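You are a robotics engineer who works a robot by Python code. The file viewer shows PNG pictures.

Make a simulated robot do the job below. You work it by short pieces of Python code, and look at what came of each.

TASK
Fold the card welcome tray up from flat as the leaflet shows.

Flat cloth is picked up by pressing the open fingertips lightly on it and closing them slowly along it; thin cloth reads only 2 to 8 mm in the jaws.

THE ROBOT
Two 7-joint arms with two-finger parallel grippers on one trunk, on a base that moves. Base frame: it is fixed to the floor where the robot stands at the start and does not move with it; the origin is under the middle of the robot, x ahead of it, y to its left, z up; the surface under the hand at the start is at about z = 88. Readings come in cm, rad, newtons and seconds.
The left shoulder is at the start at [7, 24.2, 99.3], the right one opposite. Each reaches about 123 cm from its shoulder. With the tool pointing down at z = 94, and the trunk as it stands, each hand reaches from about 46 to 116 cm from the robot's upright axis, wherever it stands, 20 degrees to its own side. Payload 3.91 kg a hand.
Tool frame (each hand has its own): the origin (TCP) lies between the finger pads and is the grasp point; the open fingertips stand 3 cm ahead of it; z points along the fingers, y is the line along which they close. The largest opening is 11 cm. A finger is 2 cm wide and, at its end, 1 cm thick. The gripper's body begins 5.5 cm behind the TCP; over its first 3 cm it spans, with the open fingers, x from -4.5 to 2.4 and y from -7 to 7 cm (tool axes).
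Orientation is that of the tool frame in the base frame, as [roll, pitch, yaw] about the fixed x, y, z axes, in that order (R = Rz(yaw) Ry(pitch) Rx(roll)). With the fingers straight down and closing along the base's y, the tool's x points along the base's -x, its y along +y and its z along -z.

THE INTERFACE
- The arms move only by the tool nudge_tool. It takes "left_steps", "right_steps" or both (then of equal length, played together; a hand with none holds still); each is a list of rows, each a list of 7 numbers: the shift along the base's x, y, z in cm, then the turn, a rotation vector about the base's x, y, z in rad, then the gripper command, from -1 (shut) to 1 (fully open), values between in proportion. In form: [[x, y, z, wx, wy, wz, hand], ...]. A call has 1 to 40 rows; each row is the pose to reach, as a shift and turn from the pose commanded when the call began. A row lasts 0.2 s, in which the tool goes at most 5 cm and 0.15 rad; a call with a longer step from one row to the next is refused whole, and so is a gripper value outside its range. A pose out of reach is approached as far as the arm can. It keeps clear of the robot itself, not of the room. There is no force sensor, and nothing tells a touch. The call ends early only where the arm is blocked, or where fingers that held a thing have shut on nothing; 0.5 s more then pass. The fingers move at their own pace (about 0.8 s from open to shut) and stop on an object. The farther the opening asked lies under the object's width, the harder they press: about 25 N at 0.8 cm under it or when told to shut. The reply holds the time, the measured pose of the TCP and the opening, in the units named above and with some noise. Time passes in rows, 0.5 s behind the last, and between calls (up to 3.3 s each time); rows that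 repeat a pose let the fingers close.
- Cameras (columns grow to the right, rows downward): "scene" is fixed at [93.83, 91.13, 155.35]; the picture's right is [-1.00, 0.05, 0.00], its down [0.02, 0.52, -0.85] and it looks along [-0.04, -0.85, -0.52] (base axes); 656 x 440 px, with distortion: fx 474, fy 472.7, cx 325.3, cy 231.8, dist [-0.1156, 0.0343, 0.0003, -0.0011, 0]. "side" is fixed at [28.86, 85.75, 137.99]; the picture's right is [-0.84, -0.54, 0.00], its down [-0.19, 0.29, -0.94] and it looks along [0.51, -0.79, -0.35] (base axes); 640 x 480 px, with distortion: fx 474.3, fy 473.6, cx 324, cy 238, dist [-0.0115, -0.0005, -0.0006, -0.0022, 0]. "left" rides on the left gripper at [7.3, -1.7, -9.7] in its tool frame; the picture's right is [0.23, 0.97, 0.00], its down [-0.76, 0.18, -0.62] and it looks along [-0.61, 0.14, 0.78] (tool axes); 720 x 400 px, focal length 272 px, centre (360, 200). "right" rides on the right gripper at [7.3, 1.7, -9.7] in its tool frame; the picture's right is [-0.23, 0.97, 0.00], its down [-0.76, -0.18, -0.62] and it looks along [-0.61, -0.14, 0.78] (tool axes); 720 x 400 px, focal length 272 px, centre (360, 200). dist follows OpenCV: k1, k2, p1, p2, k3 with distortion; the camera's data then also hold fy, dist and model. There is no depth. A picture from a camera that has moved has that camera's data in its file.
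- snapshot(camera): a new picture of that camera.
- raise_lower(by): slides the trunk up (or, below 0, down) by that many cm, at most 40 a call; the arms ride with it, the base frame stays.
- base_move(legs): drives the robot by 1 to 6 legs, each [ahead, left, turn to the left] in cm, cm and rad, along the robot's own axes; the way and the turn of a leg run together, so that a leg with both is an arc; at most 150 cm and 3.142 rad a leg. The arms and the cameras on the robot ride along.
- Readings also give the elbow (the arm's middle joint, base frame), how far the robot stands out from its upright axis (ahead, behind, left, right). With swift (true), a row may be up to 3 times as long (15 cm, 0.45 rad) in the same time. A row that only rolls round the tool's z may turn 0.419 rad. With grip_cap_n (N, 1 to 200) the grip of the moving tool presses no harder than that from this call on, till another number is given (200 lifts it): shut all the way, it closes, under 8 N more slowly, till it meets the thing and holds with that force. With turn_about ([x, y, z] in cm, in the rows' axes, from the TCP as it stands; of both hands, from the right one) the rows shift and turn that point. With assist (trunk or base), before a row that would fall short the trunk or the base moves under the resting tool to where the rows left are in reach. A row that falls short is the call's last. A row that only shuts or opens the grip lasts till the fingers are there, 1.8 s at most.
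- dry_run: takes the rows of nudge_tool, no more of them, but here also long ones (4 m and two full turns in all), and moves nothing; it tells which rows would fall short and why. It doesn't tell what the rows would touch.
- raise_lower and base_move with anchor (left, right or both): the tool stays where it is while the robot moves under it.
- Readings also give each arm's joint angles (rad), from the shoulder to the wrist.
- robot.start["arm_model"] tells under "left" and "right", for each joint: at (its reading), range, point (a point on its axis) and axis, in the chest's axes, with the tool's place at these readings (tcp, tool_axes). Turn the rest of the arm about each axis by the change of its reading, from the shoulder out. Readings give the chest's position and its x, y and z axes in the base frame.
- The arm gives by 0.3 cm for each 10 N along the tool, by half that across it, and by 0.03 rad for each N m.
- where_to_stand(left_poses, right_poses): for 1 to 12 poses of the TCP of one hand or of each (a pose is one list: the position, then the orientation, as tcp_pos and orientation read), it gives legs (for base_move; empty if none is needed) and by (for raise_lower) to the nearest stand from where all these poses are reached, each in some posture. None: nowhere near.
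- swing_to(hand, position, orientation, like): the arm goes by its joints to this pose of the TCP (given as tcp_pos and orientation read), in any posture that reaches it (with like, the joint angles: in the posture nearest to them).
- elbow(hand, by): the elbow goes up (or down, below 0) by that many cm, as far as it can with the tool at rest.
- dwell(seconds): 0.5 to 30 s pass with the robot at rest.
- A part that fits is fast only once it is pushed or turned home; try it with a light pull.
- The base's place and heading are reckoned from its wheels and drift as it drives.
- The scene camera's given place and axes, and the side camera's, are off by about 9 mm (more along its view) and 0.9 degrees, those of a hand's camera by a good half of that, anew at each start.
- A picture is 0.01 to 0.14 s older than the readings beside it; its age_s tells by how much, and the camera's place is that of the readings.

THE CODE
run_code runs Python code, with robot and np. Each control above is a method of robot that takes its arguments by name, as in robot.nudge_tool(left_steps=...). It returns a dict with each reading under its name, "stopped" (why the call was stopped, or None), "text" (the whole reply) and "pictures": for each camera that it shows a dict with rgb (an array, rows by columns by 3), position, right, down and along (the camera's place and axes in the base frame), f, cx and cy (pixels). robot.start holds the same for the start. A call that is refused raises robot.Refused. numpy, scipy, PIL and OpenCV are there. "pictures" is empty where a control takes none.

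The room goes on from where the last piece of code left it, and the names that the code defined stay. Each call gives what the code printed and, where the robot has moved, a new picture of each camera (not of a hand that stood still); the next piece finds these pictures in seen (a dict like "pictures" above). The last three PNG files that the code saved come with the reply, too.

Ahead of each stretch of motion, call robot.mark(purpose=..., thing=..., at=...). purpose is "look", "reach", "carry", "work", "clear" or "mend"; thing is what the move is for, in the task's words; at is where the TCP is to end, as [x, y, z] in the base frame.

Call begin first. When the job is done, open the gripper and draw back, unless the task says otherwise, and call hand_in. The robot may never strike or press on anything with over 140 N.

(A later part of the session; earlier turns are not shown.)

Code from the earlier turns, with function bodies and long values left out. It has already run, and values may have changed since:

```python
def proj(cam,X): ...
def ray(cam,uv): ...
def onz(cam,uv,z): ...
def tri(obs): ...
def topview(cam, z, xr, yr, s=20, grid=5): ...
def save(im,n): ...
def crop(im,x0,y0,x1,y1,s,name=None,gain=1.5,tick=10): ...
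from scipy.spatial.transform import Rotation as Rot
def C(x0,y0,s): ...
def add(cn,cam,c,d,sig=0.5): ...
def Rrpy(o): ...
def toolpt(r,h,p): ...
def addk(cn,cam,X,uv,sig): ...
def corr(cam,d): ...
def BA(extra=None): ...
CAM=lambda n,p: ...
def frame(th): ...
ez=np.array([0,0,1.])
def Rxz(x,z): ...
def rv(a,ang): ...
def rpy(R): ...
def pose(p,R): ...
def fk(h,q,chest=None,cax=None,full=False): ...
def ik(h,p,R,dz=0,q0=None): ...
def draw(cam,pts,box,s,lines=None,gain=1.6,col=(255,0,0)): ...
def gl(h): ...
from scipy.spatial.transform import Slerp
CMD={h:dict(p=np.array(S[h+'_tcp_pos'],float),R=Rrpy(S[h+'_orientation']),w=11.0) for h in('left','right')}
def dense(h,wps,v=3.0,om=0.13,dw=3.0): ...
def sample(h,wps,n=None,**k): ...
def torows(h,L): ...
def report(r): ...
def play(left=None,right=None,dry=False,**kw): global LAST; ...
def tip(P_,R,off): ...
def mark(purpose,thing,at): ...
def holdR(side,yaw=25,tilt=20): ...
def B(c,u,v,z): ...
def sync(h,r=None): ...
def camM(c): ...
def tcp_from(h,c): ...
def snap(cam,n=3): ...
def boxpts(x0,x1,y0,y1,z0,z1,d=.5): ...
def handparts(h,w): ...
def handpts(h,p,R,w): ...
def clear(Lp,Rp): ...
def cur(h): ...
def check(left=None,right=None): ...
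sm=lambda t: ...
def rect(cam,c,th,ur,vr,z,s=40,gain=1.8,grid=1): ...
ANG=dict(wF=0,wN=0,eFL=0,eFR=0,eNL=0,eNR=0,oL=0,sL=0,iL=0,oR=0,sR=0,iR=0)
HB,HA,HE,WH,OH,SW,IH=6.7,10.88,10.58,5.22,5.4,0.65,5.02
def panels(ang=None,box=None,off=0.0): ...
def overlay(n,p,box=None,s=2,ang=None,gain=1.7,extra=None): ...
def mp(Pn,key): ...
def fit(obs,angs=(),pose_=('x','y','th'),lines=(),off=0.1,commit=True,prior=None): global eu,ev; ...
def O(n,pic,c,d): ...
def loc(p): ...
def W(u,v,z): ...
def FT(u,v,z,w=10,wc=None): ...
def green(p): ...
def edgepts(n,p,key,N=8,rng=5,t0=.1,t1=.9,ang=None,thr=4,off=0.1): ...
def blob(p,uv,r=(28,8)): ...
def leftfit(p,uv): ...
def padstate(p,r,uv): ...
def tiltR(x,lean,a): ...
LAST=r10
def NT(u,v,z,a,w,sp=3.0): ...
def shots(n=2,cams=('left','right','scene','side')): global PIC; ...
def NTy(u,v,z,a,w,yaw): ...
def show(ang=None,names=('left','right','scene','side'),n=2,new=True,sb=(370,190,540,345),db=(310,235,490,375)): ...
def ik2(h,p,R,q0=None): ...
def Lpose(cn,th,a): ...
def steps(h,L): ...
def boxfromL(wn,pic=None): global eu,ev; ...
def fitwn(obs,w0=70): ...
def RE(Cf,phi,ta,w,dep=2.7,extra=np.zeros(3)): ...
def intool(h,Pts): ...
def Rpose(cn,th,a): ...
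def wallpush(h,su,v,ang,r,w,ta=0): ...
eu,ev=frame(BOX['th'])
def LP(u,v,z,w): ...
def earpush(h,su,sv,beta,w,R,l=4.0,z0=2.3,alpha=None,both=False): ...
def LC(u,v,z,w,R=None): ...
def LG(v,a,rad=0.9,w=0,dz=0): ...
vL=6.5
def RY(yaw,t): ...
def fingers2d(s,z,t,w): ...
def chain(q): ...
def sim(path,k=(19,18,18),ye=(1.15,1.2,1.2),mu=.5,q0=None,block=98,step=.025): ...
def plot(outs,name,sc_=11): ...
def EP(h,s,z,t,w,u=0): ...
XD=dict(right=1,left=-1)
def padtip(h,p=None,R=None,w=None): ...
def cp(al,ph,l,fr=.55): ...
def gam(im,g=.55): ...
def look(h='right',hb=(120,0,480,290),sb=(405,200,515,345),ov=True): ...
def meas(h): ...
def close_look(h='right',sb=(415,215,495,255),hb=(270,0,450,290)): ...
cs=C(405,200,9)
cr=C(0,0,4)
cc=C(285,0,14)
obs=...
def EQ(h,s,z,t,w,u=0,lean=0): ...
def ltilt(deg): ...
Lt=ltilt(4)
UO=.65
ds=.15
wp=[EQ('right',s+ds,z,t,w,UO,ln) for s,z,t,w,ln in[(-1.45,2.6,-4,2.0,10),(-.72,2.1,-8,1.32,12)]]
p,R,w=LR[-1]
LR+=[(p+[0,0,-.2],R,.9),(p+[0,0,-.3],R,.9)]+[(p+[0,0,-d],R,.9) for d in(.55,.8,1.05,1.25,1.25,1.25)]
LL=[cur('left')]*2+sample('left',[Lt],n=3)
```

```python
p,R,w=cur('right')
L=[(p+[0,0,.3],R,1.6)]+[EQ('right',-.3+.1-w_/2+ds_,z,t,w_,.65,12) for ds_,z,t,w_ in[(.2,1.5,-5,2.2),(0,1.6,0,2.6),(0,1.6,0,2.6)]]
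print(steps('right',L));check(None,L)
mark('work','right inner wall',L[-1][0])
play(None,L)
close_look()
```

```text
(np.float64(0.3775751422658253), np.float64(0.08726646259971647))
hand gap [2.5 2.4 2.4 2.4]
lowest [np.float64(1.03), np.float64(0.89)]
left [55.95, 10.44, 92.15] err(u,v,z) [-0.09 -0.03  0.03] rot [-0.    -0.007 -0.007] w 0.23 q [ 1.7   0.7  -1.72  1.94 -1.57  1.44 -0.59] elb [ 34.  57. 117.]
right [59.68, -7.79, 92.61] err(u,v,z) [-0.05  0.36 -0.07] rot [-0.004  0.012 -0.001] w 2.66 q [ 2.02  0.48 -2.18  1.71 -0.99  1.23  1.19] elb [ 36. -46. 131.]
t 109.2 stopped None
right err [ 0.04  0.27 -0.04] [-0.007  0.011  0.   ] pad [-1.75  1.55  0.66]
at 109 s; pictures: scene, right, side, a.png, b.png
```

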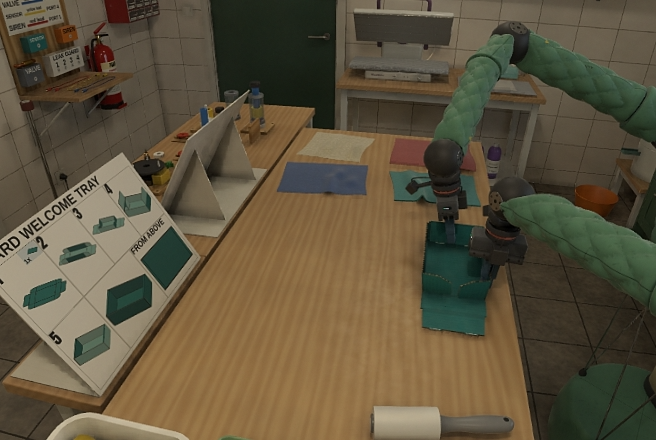

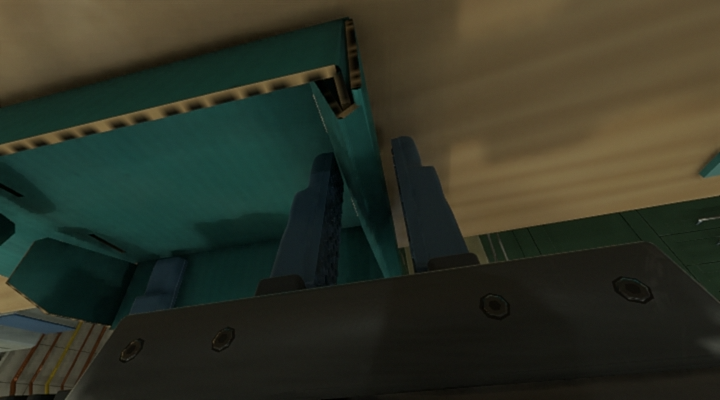

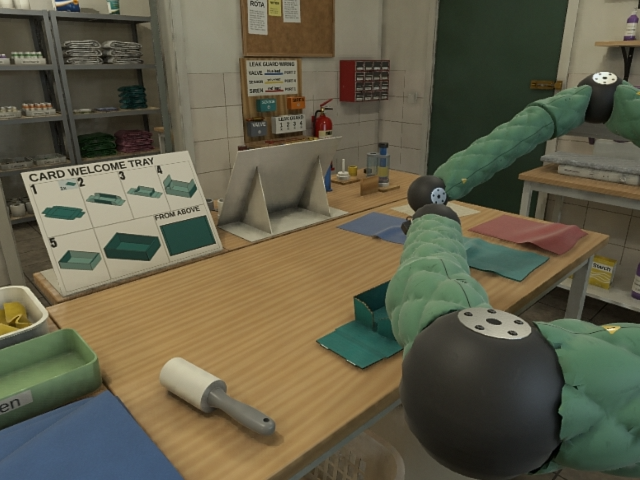

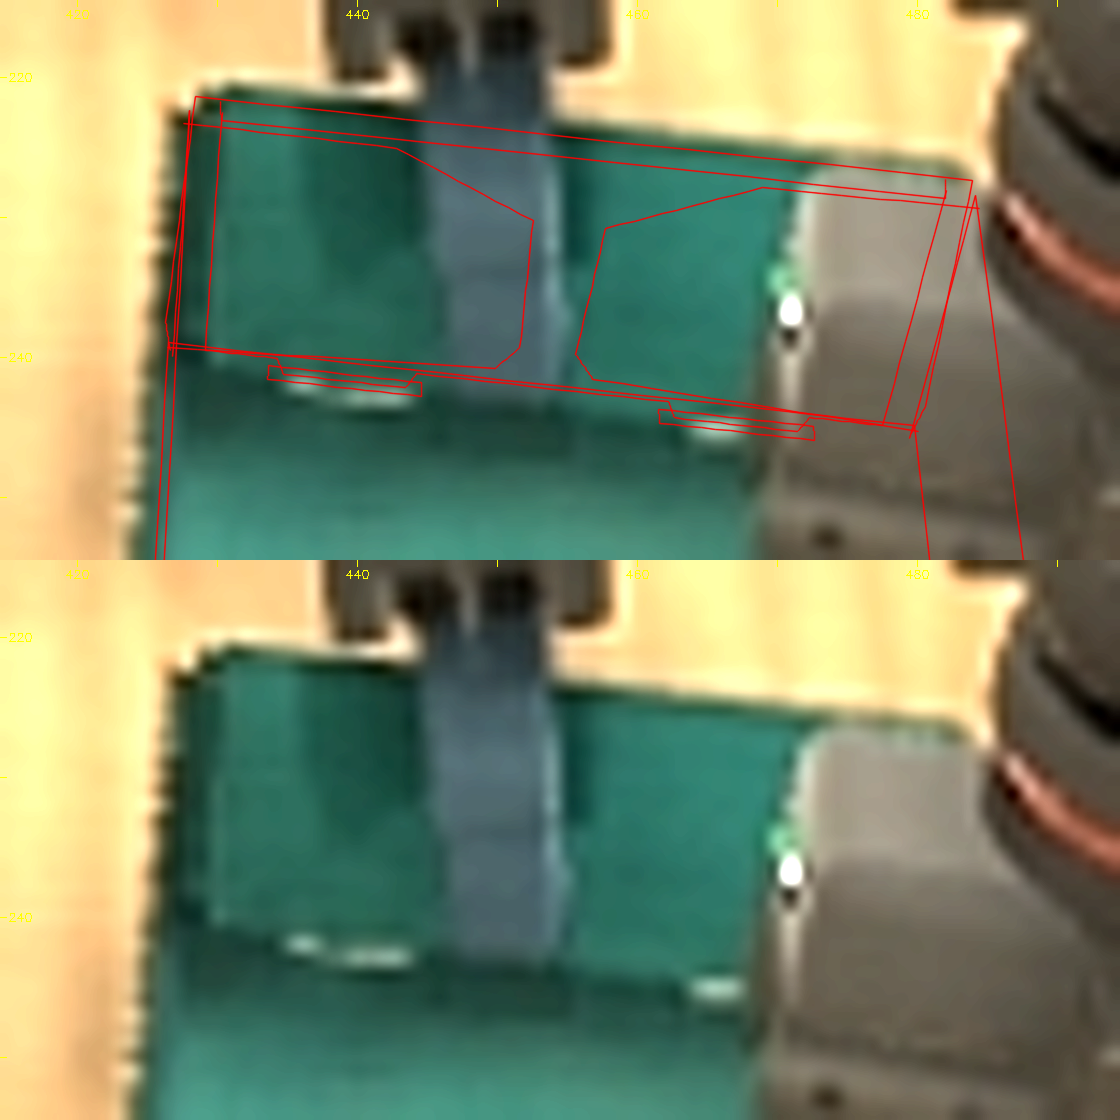

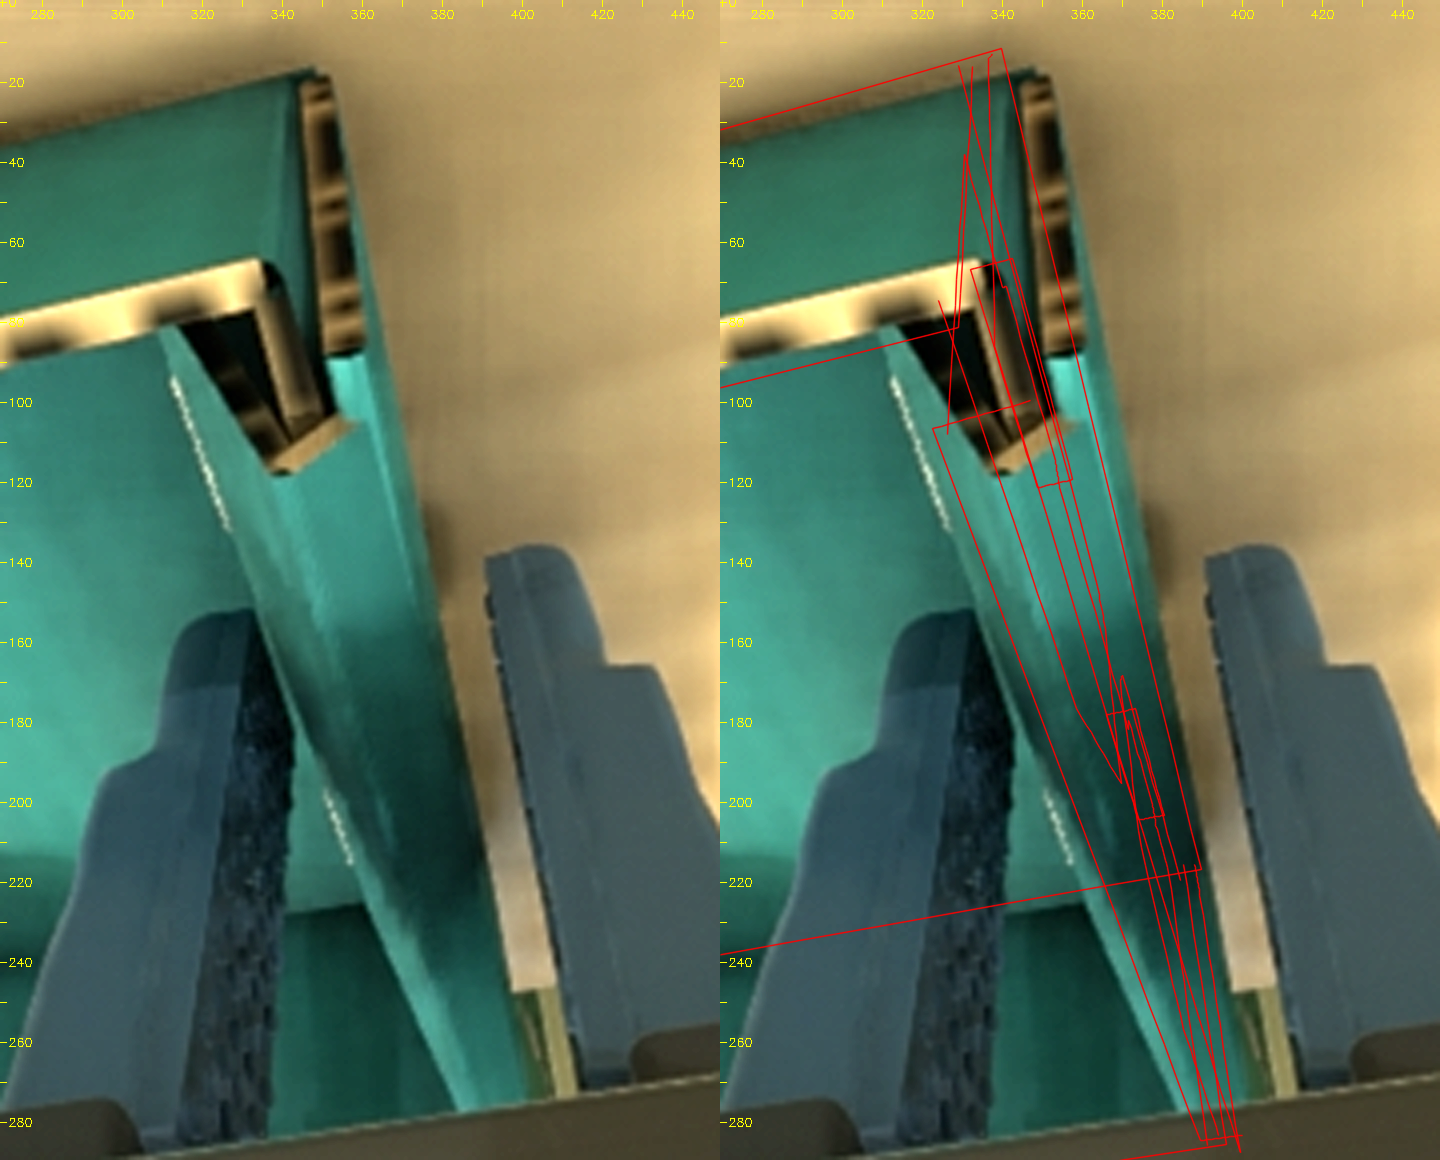

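```python
save(draw(CAM('right',PIC['right']),None,(0,0,440,330),4,[],gain=2.4),'a.png')
save(overlay('scene',PIC['scene'],(405,200,515,345),9,gain=2.4),'b.png')
save(draw(CAM('right',PIC['right']),None,(295,10,385,135),9,[],gain=2.6),'c.png')
PIC_open=dict(PIC)
```

```text
at 109 s; pictures: a.png, b.png, c.png
```

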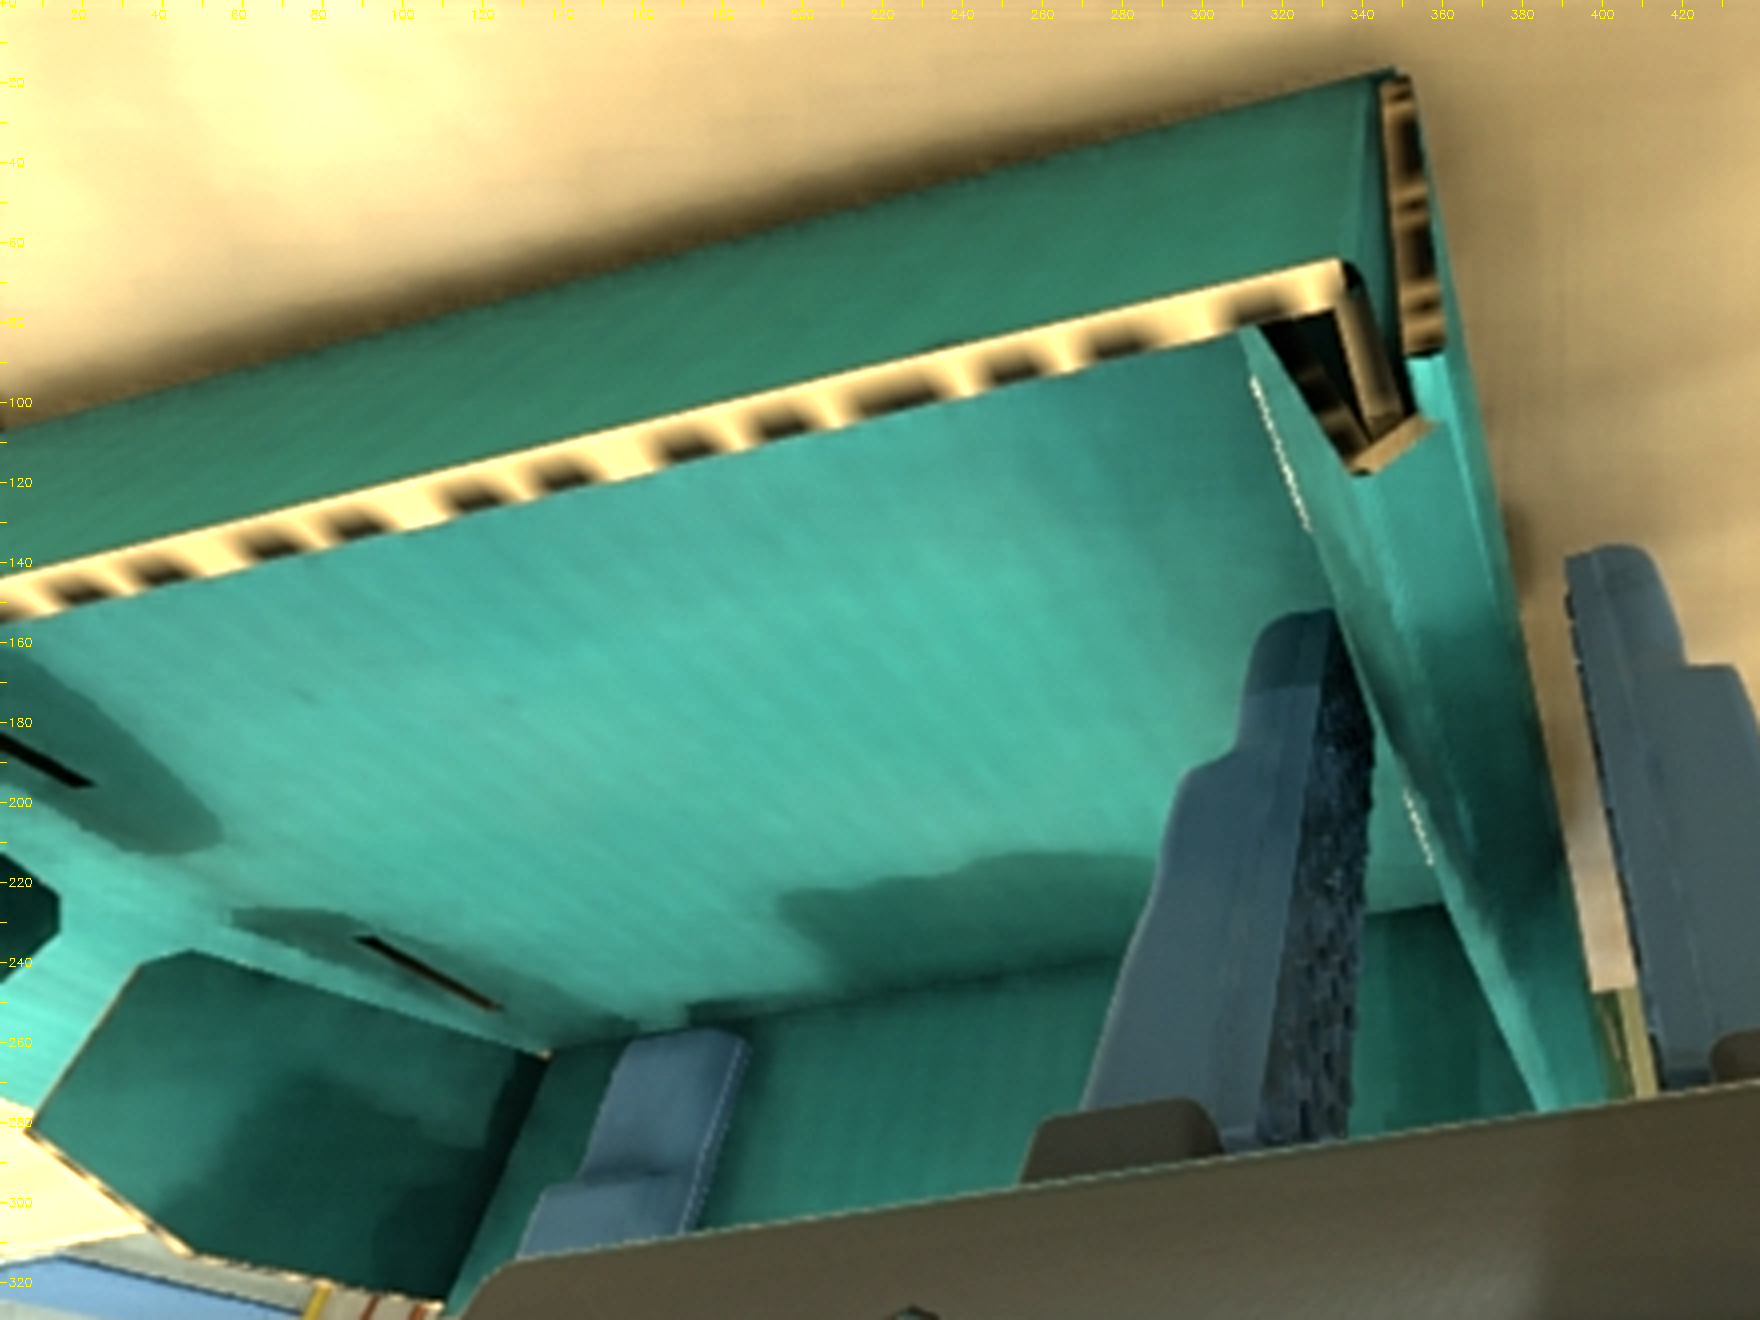

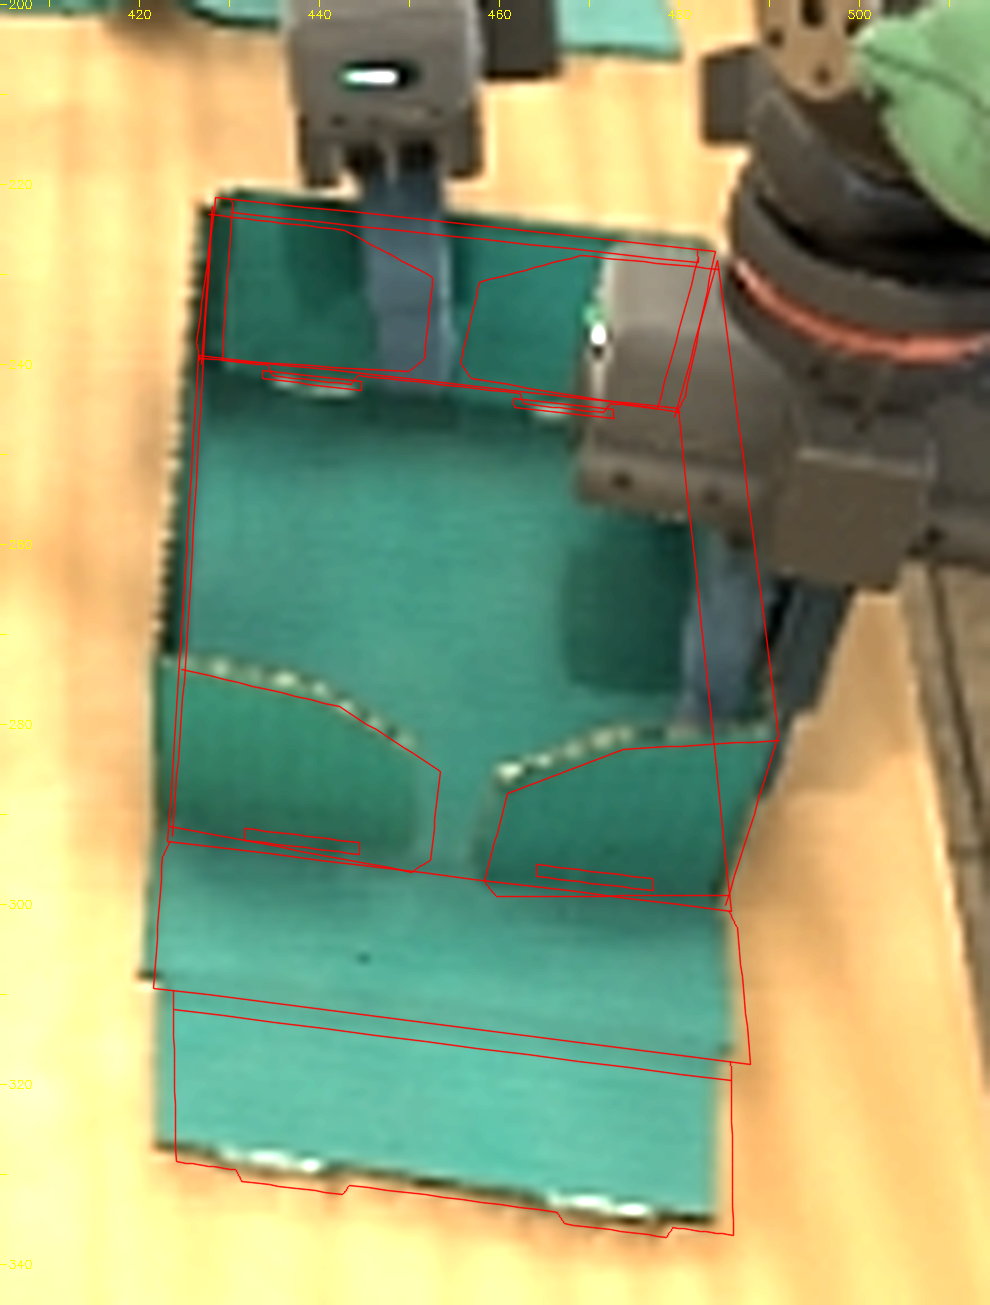

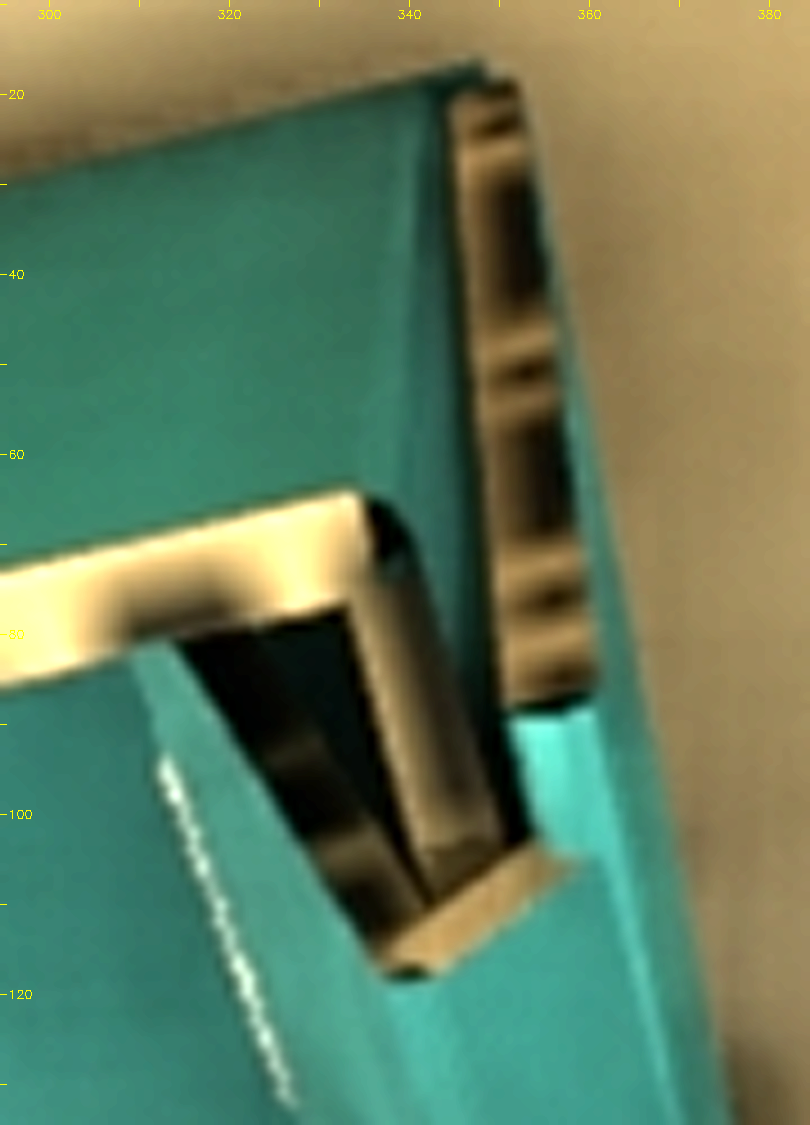

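```python
cs=C(405,200,9);cr=C(0,0,4);cc=C(295,10,9)
obs=O('scene',PIC['scene'],cs,{('iL',1):(155,1147),('iL',10):(714,1222),('wF',2):(202,207),('wF',1):(163,660),('iR',1):(222,366),('iR',0):(234,192),('oL',2):(138,976),('oL',3):(732,1050)})
obs+=O('right',PIC['right'],cr,{('slotFL',0):(97,785),('slotNL',0):(375,935),('slotNL',1):(503,1009)})
obs+=O('right',PIC['right'],cc,{('oR',2):(550,708),('iR',0):(405,955),('wF',2):(365,545),('oR',0):(483,85)})
fit(obs,('wF','oR','sR','iR'),('x','y','th'),off=0)
meas('right');meas('left')
qL=np.array(LAST['left_joint angles']);print(qL,[j['range'] for j in robot.start['arm_model']['left']['joints']] if 'joints' in robot.start['arm_model']['left'] else robot.start['arm_model']['left'])
RP=EQ('right',-.7,1.5,-5,1.2,.55,12)
for name,R0 in(('cam right',tiltR(-ev,-eu,0)),('cam to robot',tiltR(-eu,-eu,0)),('45',rv(ez,-45)@tiltR(-ev,-eu,0))):
  for t in(15,20,25,30):
    R=rv(ev,-t)@R0;P=LC(-4.6,-HA+.45,5.6,0,R)
    print(name,t,round(clear(P,RP),1),ik2('left',P[0],P[1],qL))
```

```text
c [60.963  2.37  88.15 ] th -14.88 {'ru': np.float64(0.0), 'rv': np.float64(0.0)} {'wF': 84.0, 'oR': 89.2, 'sR': 66.2, 'iR': 100.6} res [ 1.4  1.5  0.7  2.2  0.4 -1.1  0.1 -0.7  1.   0.   1.   0.4  1.1  1.2  1.4  2.6 -1.3 -1.5 -1.3 -1.9  0.  -2.2  0.9 -0.1 -0.6  0.8  1.2 -0.3 -0.3
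 -2.4]
right err [ 0.04  0.27 -0.04] [-0.007  0.011  0.   ] pad [-1.92  1.55  0.79]
left err [ 0.02  0.04 -0.06] [-0.001 -0.008 -0.006] pad [-4.3   0.92 -6.63]
[ 1.695  0.7   -1.717  1.941 -1.566  1.44  -0.593] {'at': [1.82195, 0.72623, -1.17059, 1.93889, -1.16483, 2.01027, -1.79856], 'range': [[-1.15192, 2.96706], [-0.40143, 2.56563], [-2.56563, 2.56563], [0.03491, 2.51327], [-2.86234, 2.86234], [-2.00713, 2.00713], [-3.00197, 3.00197]], 'point': [[6.15, 15.71, 0.11], [6.15, 24.37, 0.1], [17.87, 35.15, 3.2], [47.05, 57.74, 12.43], [53.37, 45.05, 20.67], [60.09, 15.15, 35.26], [60.18, 15.14, 29.76]], 'axis': [[0.0, -1.0, 0.0012], [-0.2569, 0.0012, 0.9664], [-0.7226, -0.6643, -0.1913], [0.4866, -0.2923, -0.8232], [-0.1981, 0.8809, -0.4299], [0.9739, 0.2266, 0.0155], [-0.0162, 0.0012, 0.9999]], 'slides': [False, False, False, False, False, False, False], 'tcp': [60.4, 15.13, 16.26], 'tool_axes': [[-0.9999, -0.0008, -0.0162], [-0.0008, 1.0, -0.0013], [0.0162, -0.0012, -0.9999]]}
cam right 15 0.1 (array([ 1.84,  0.43, -1.8 ,  1.96, -1.64,  1.29, -0.29]), np.float64(0.56), array([ 40.,  44., 124.]))
cam right 20 0.7 (array([ 1.83,  0.44, -1.79,  2.  , -1.74,  1.28, -0.23]), np.float64(0.51), array([ 40.,  44., 124.]))
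cam right 25 1.3 (array([ 1.82,  0.45, -1.79,  2.04, -1.85,  1.28, -0.17]), np.float64(0.47), array([ 39.,  45., 123.]))
cam right 30 2.1 (array([ 1.81,  0.46, -1.79,  2.08, -1.97,  1.27, -0.11]), np.float64(0.43), array([ 39.,  45., 123.]))
cam to robot 15 1.2 (array([ 1.85,  0.43, -1.8 ,  1.96, -1.63,  1.29, -1.86]), np.float64(0.56), array([ 40.,  44., 125.]))
cam to robot 20 2.1 (array([ 1.84,  0.44, -1.8 ,  2.  , -1.74,  1.28, -1.8 ]), np.float64(0.51), array([ 39.,  44., 124.]))
cam to robot 25 2.9 (array([ 1.83,  0.45, -1.8 ,  2.04, -1.85,  1.27, -1.74]), np.float64(0.47), array([ 39.,  45., 124.]))
cam to robot 30 3.7 (array([ 1.82,  0.46, -1.8 ,  2.08, -1.96,  1.26, -1.68]), np.float64(0.43), array([ 39.,  45., 123.]))
45 15 0.1 (array([ 1.84,  0.43, -1.8 ,  1.96, -1.63,  1.29, -1.07]), np.float64(0.56), array([ 40.,  44., 124.]))
45 20 0.6 (array([ 1.83,  0.44, -1.79,  2.  , -1.74,  1.28, -1.02]), np.float64(0.51), array([ 39.,  44., 124.]))
45 25 1.2 (array([ 1.82,  0.45, -1.79,  2.04, -1.85,  1.27, -0.96]), np.float64(0.47), array([ 39.,  45., 123.]))
45 30 1.9 (array([ 1.82,  0.46, -1.8 ,  2.08, -1.96,  1.27, -0.9 ]), np.float64(0.43), array([ 39.,  45., 123.]))
at 109 s; pictures: none, as the robot has not moved
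```

```python
RP=EQ('right',-.68+.15,1.6,-5,1.2,.75,12)
LR=sample('right',[RP],n=3)+[(RP[0],RP[1],.85)]*2
p,R,w=cur('left');up=-R[:,2]
RLp=rv(ev,-22)@tiltR(-eu,-eu,0)
LH=LC(-4.2,-HA+.5,7.4,0,RLp)
Rm=Slerp([0,1],Rot.from_matrix([R,RLp]))(.6).as_matrix()
LL=[(p,R,0)]*3+[(p,R,2.2)];CMD0=dict(CMD['left']);CMD['left']['w']=2.2
LL+=sample('left',[(p+up*1,R,2.2,1.),(p+up*6,R,2.2),LC(-7.2,-1.5,9,.6,Rm),LH],om=.135);CMD['left']=CMD0
print(len(LL),steps('left',LL),steps('right',LR));check(LL,LR);r=play(LL,LR,dry=True)
```

```text
19 (np.float64(2.850445035375906), np.float64(0.1309620159551495)) (np.float64(0.06388408238573275), np.float64(0.028490291000534622))
hand gap [2.4 2.4 2.5 2.5 2.7 4.2 6.  4.8 3.3 2.9 3.2 3.5 3.9 3.7 2.6 2.4 2.9 2.7 2.4]
lowest [np.float64(0.97), np.float64(1.41)]
19 rows; every row is in reach
at 109 s; pictures: scene, side
```

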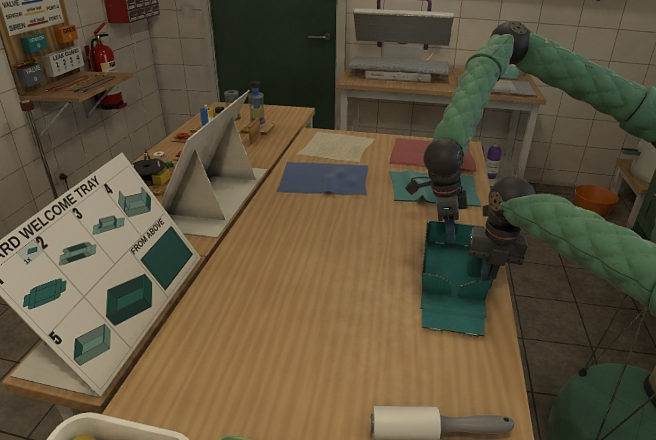

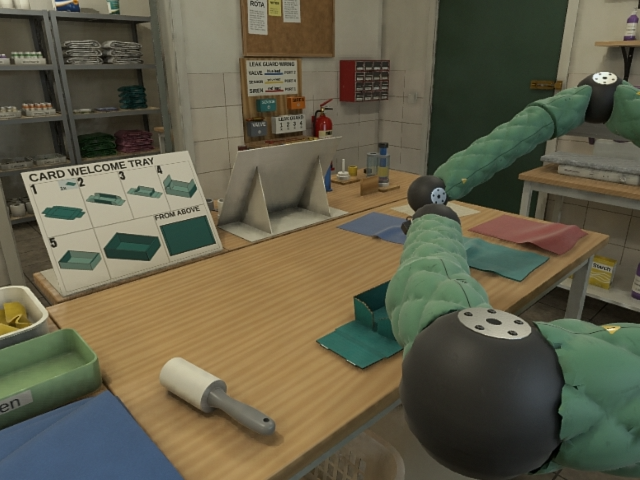

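```python
mark('reach','top of the right inner wall',LH[0])
play(LL,LR)
ANG.update(oR=90,sR=70,iR=110,wN=84)
def look2(sb=(405,200,515,345),hb=(250,0,470,290),ov=True):
    shots(2);shots(6);meas('left');meas('right')
    f=(lambda n,b,s:overlay(n,PIC[n],b,s,gain=2.4)) if ov else (lambda n,b,s:draw(CAM(n,PIC[n]),None,b,s,[],gain=2.4))
    save(f('scene',sb,8),'a.png');save(np.hstack([f('left',hb,4),f('right',hb,4)]),'b.png')
look2()
```

```text
left [53.15, -6.27, 98.23] err(u,v,z) [-0.01  0.02 -0.  ] rot [-0.003  0.003 -0.002] w 0.0 q [ 1.78  0.46 -1.71  2.01 -1.8   1.35 -1.81] elb [ 39.  45. 122.]
right [59.66, -8.35, 92.66] err(u,v,z) [ 0.11 -0.01 -0.06] rot [0.007 0.006 0.001] w 1.08 q [ 2.03  0.45 -2.21  1.7  -0.99  1.27  1.21] elb [ 36. -45. 132.]
t 114.8 stopped None
left err [-0.09  0.11 -0.09] [-0.002  0.004 -0.002] pad [-21.15   7.21  -4.3 ]
right err [ 0.15 -0.03  0.03] [0.009 0.002 0.   ] pad [-0.35  1.65  0.9 ]
at 115 s; pictures: scene, right, left, side, a.png, b.png
```

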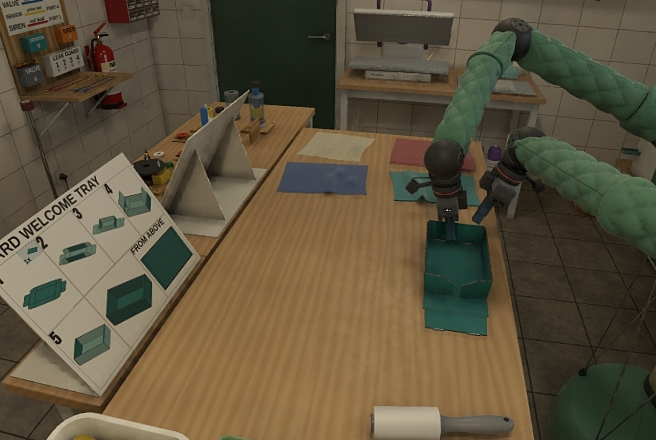

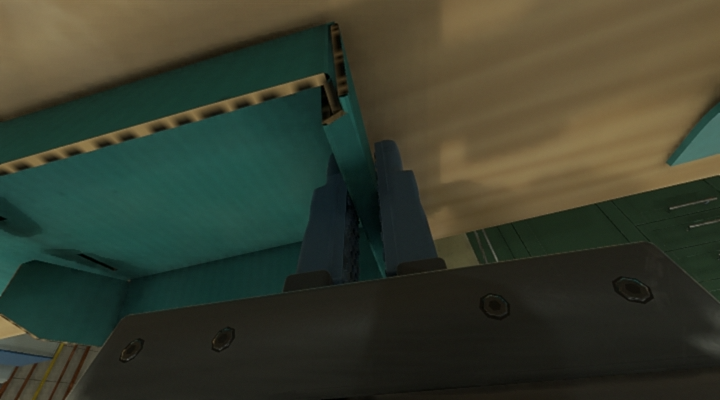

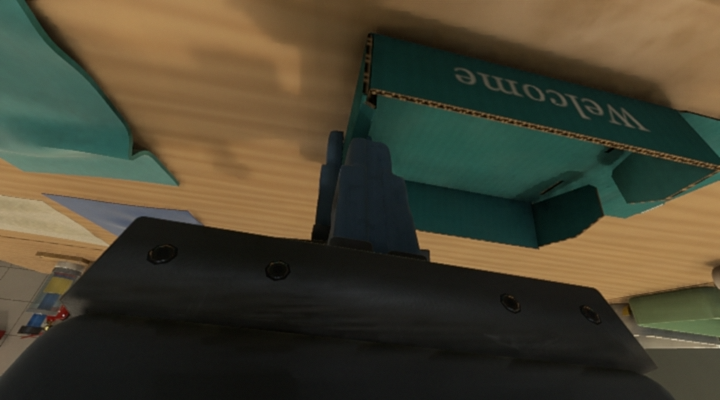

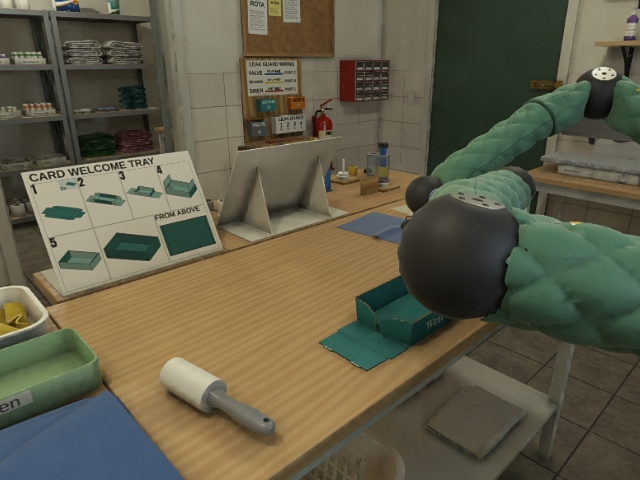

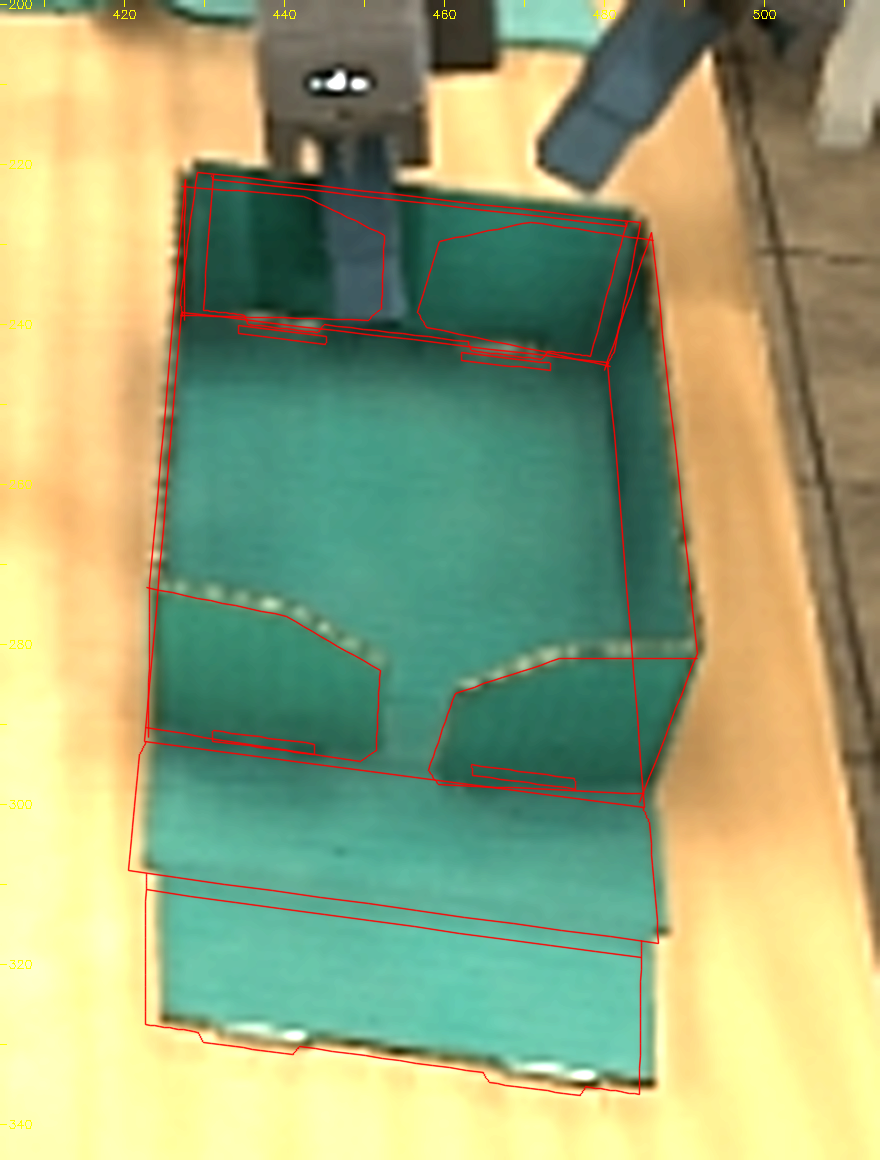

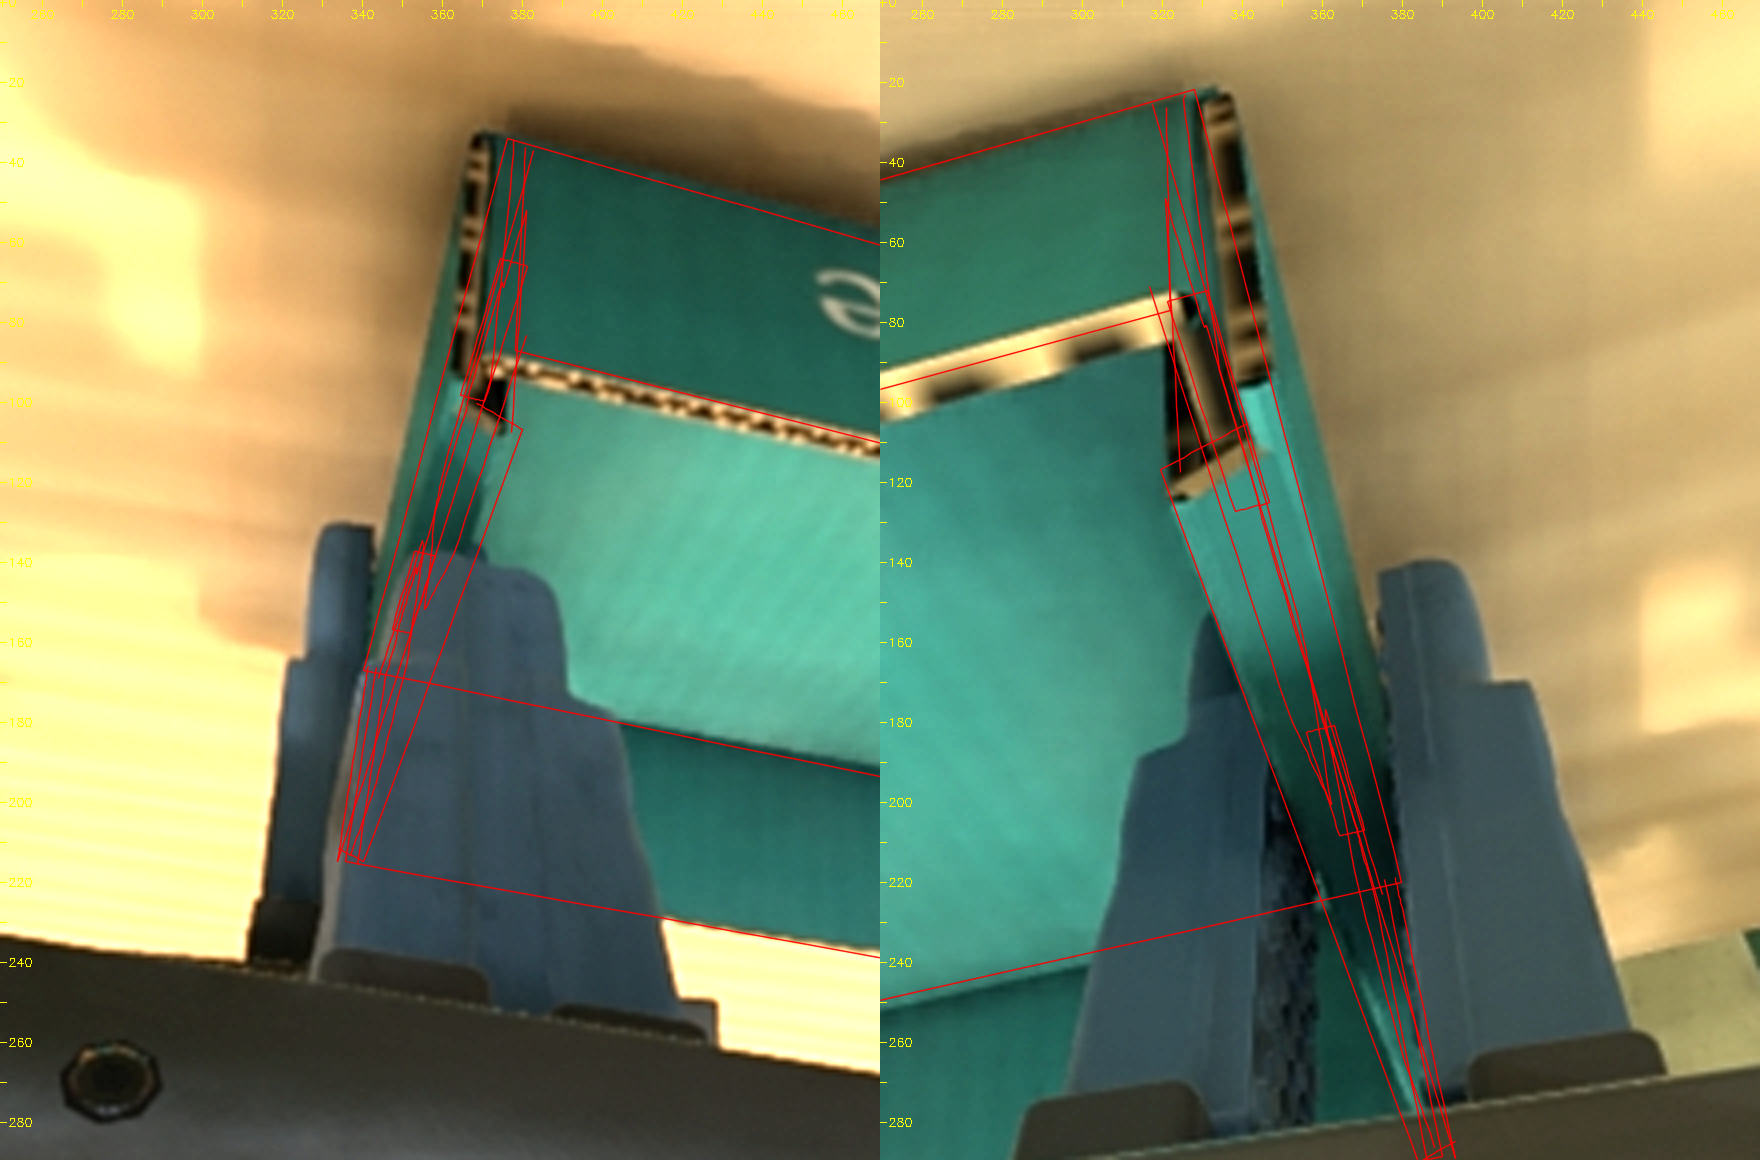

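```python
p,R,w=cur('left');p=p-ev*.3
LL=[(p+[0,0,-d],R,0) for d in(.6,1.1,1.45,1.8,2.05,2.05,2.05)]
q,Rr,wr=cur('right');LR=[(q+[0,0,-d],Rr,wr) for d in(0,.1,.25,.4,.5,.5,.5)]
check(LL,LR)
mark('work','top of the right inner wall',LL[-1][0])
play(LL,LR)
ANG.update(sR=90,iR=90);look2(ov=False);PIC_pr=dict(PIC)
```

```text
hand gap [2.4 2.3 2.3 2.3 2.2 2.2 2.2]
lowest [np.float64(4.98), np.float64(0.92)]
left [53.02, -6.51, 96.88] err(u,v,z) [-0.07  0.06  0.7 ] rot [-0.003 -0.006 -0.002] w 0.0 q [ 1.77  0.46 -1.72  2.01 -1.82  1.34 -1.8 ] elb [ 39.  44. 121.]
right [59.46, -8.34, 92.34] err(u,v,z) [-0.08 -0.05  0.12] rot [0.009 0.006 0.001] w 1.09 q [ 2.03  0.45 -2.21  1.7  -1.    1.27  1.2 ] elb [ 36. -45. 132.]
t 116.5 stopped None
left err [-0.05  0.04  0.73] [-0.003 -0.003 -0.002] pad [-21.53   5.99  -4.24]
right err [ 0.08 -0.07  0.08] [0.011 0.004 0.001] pad [-0.32  1.2   0.82]
at 117 s; pictures: scene, right, left, side, a.png, b.png
```

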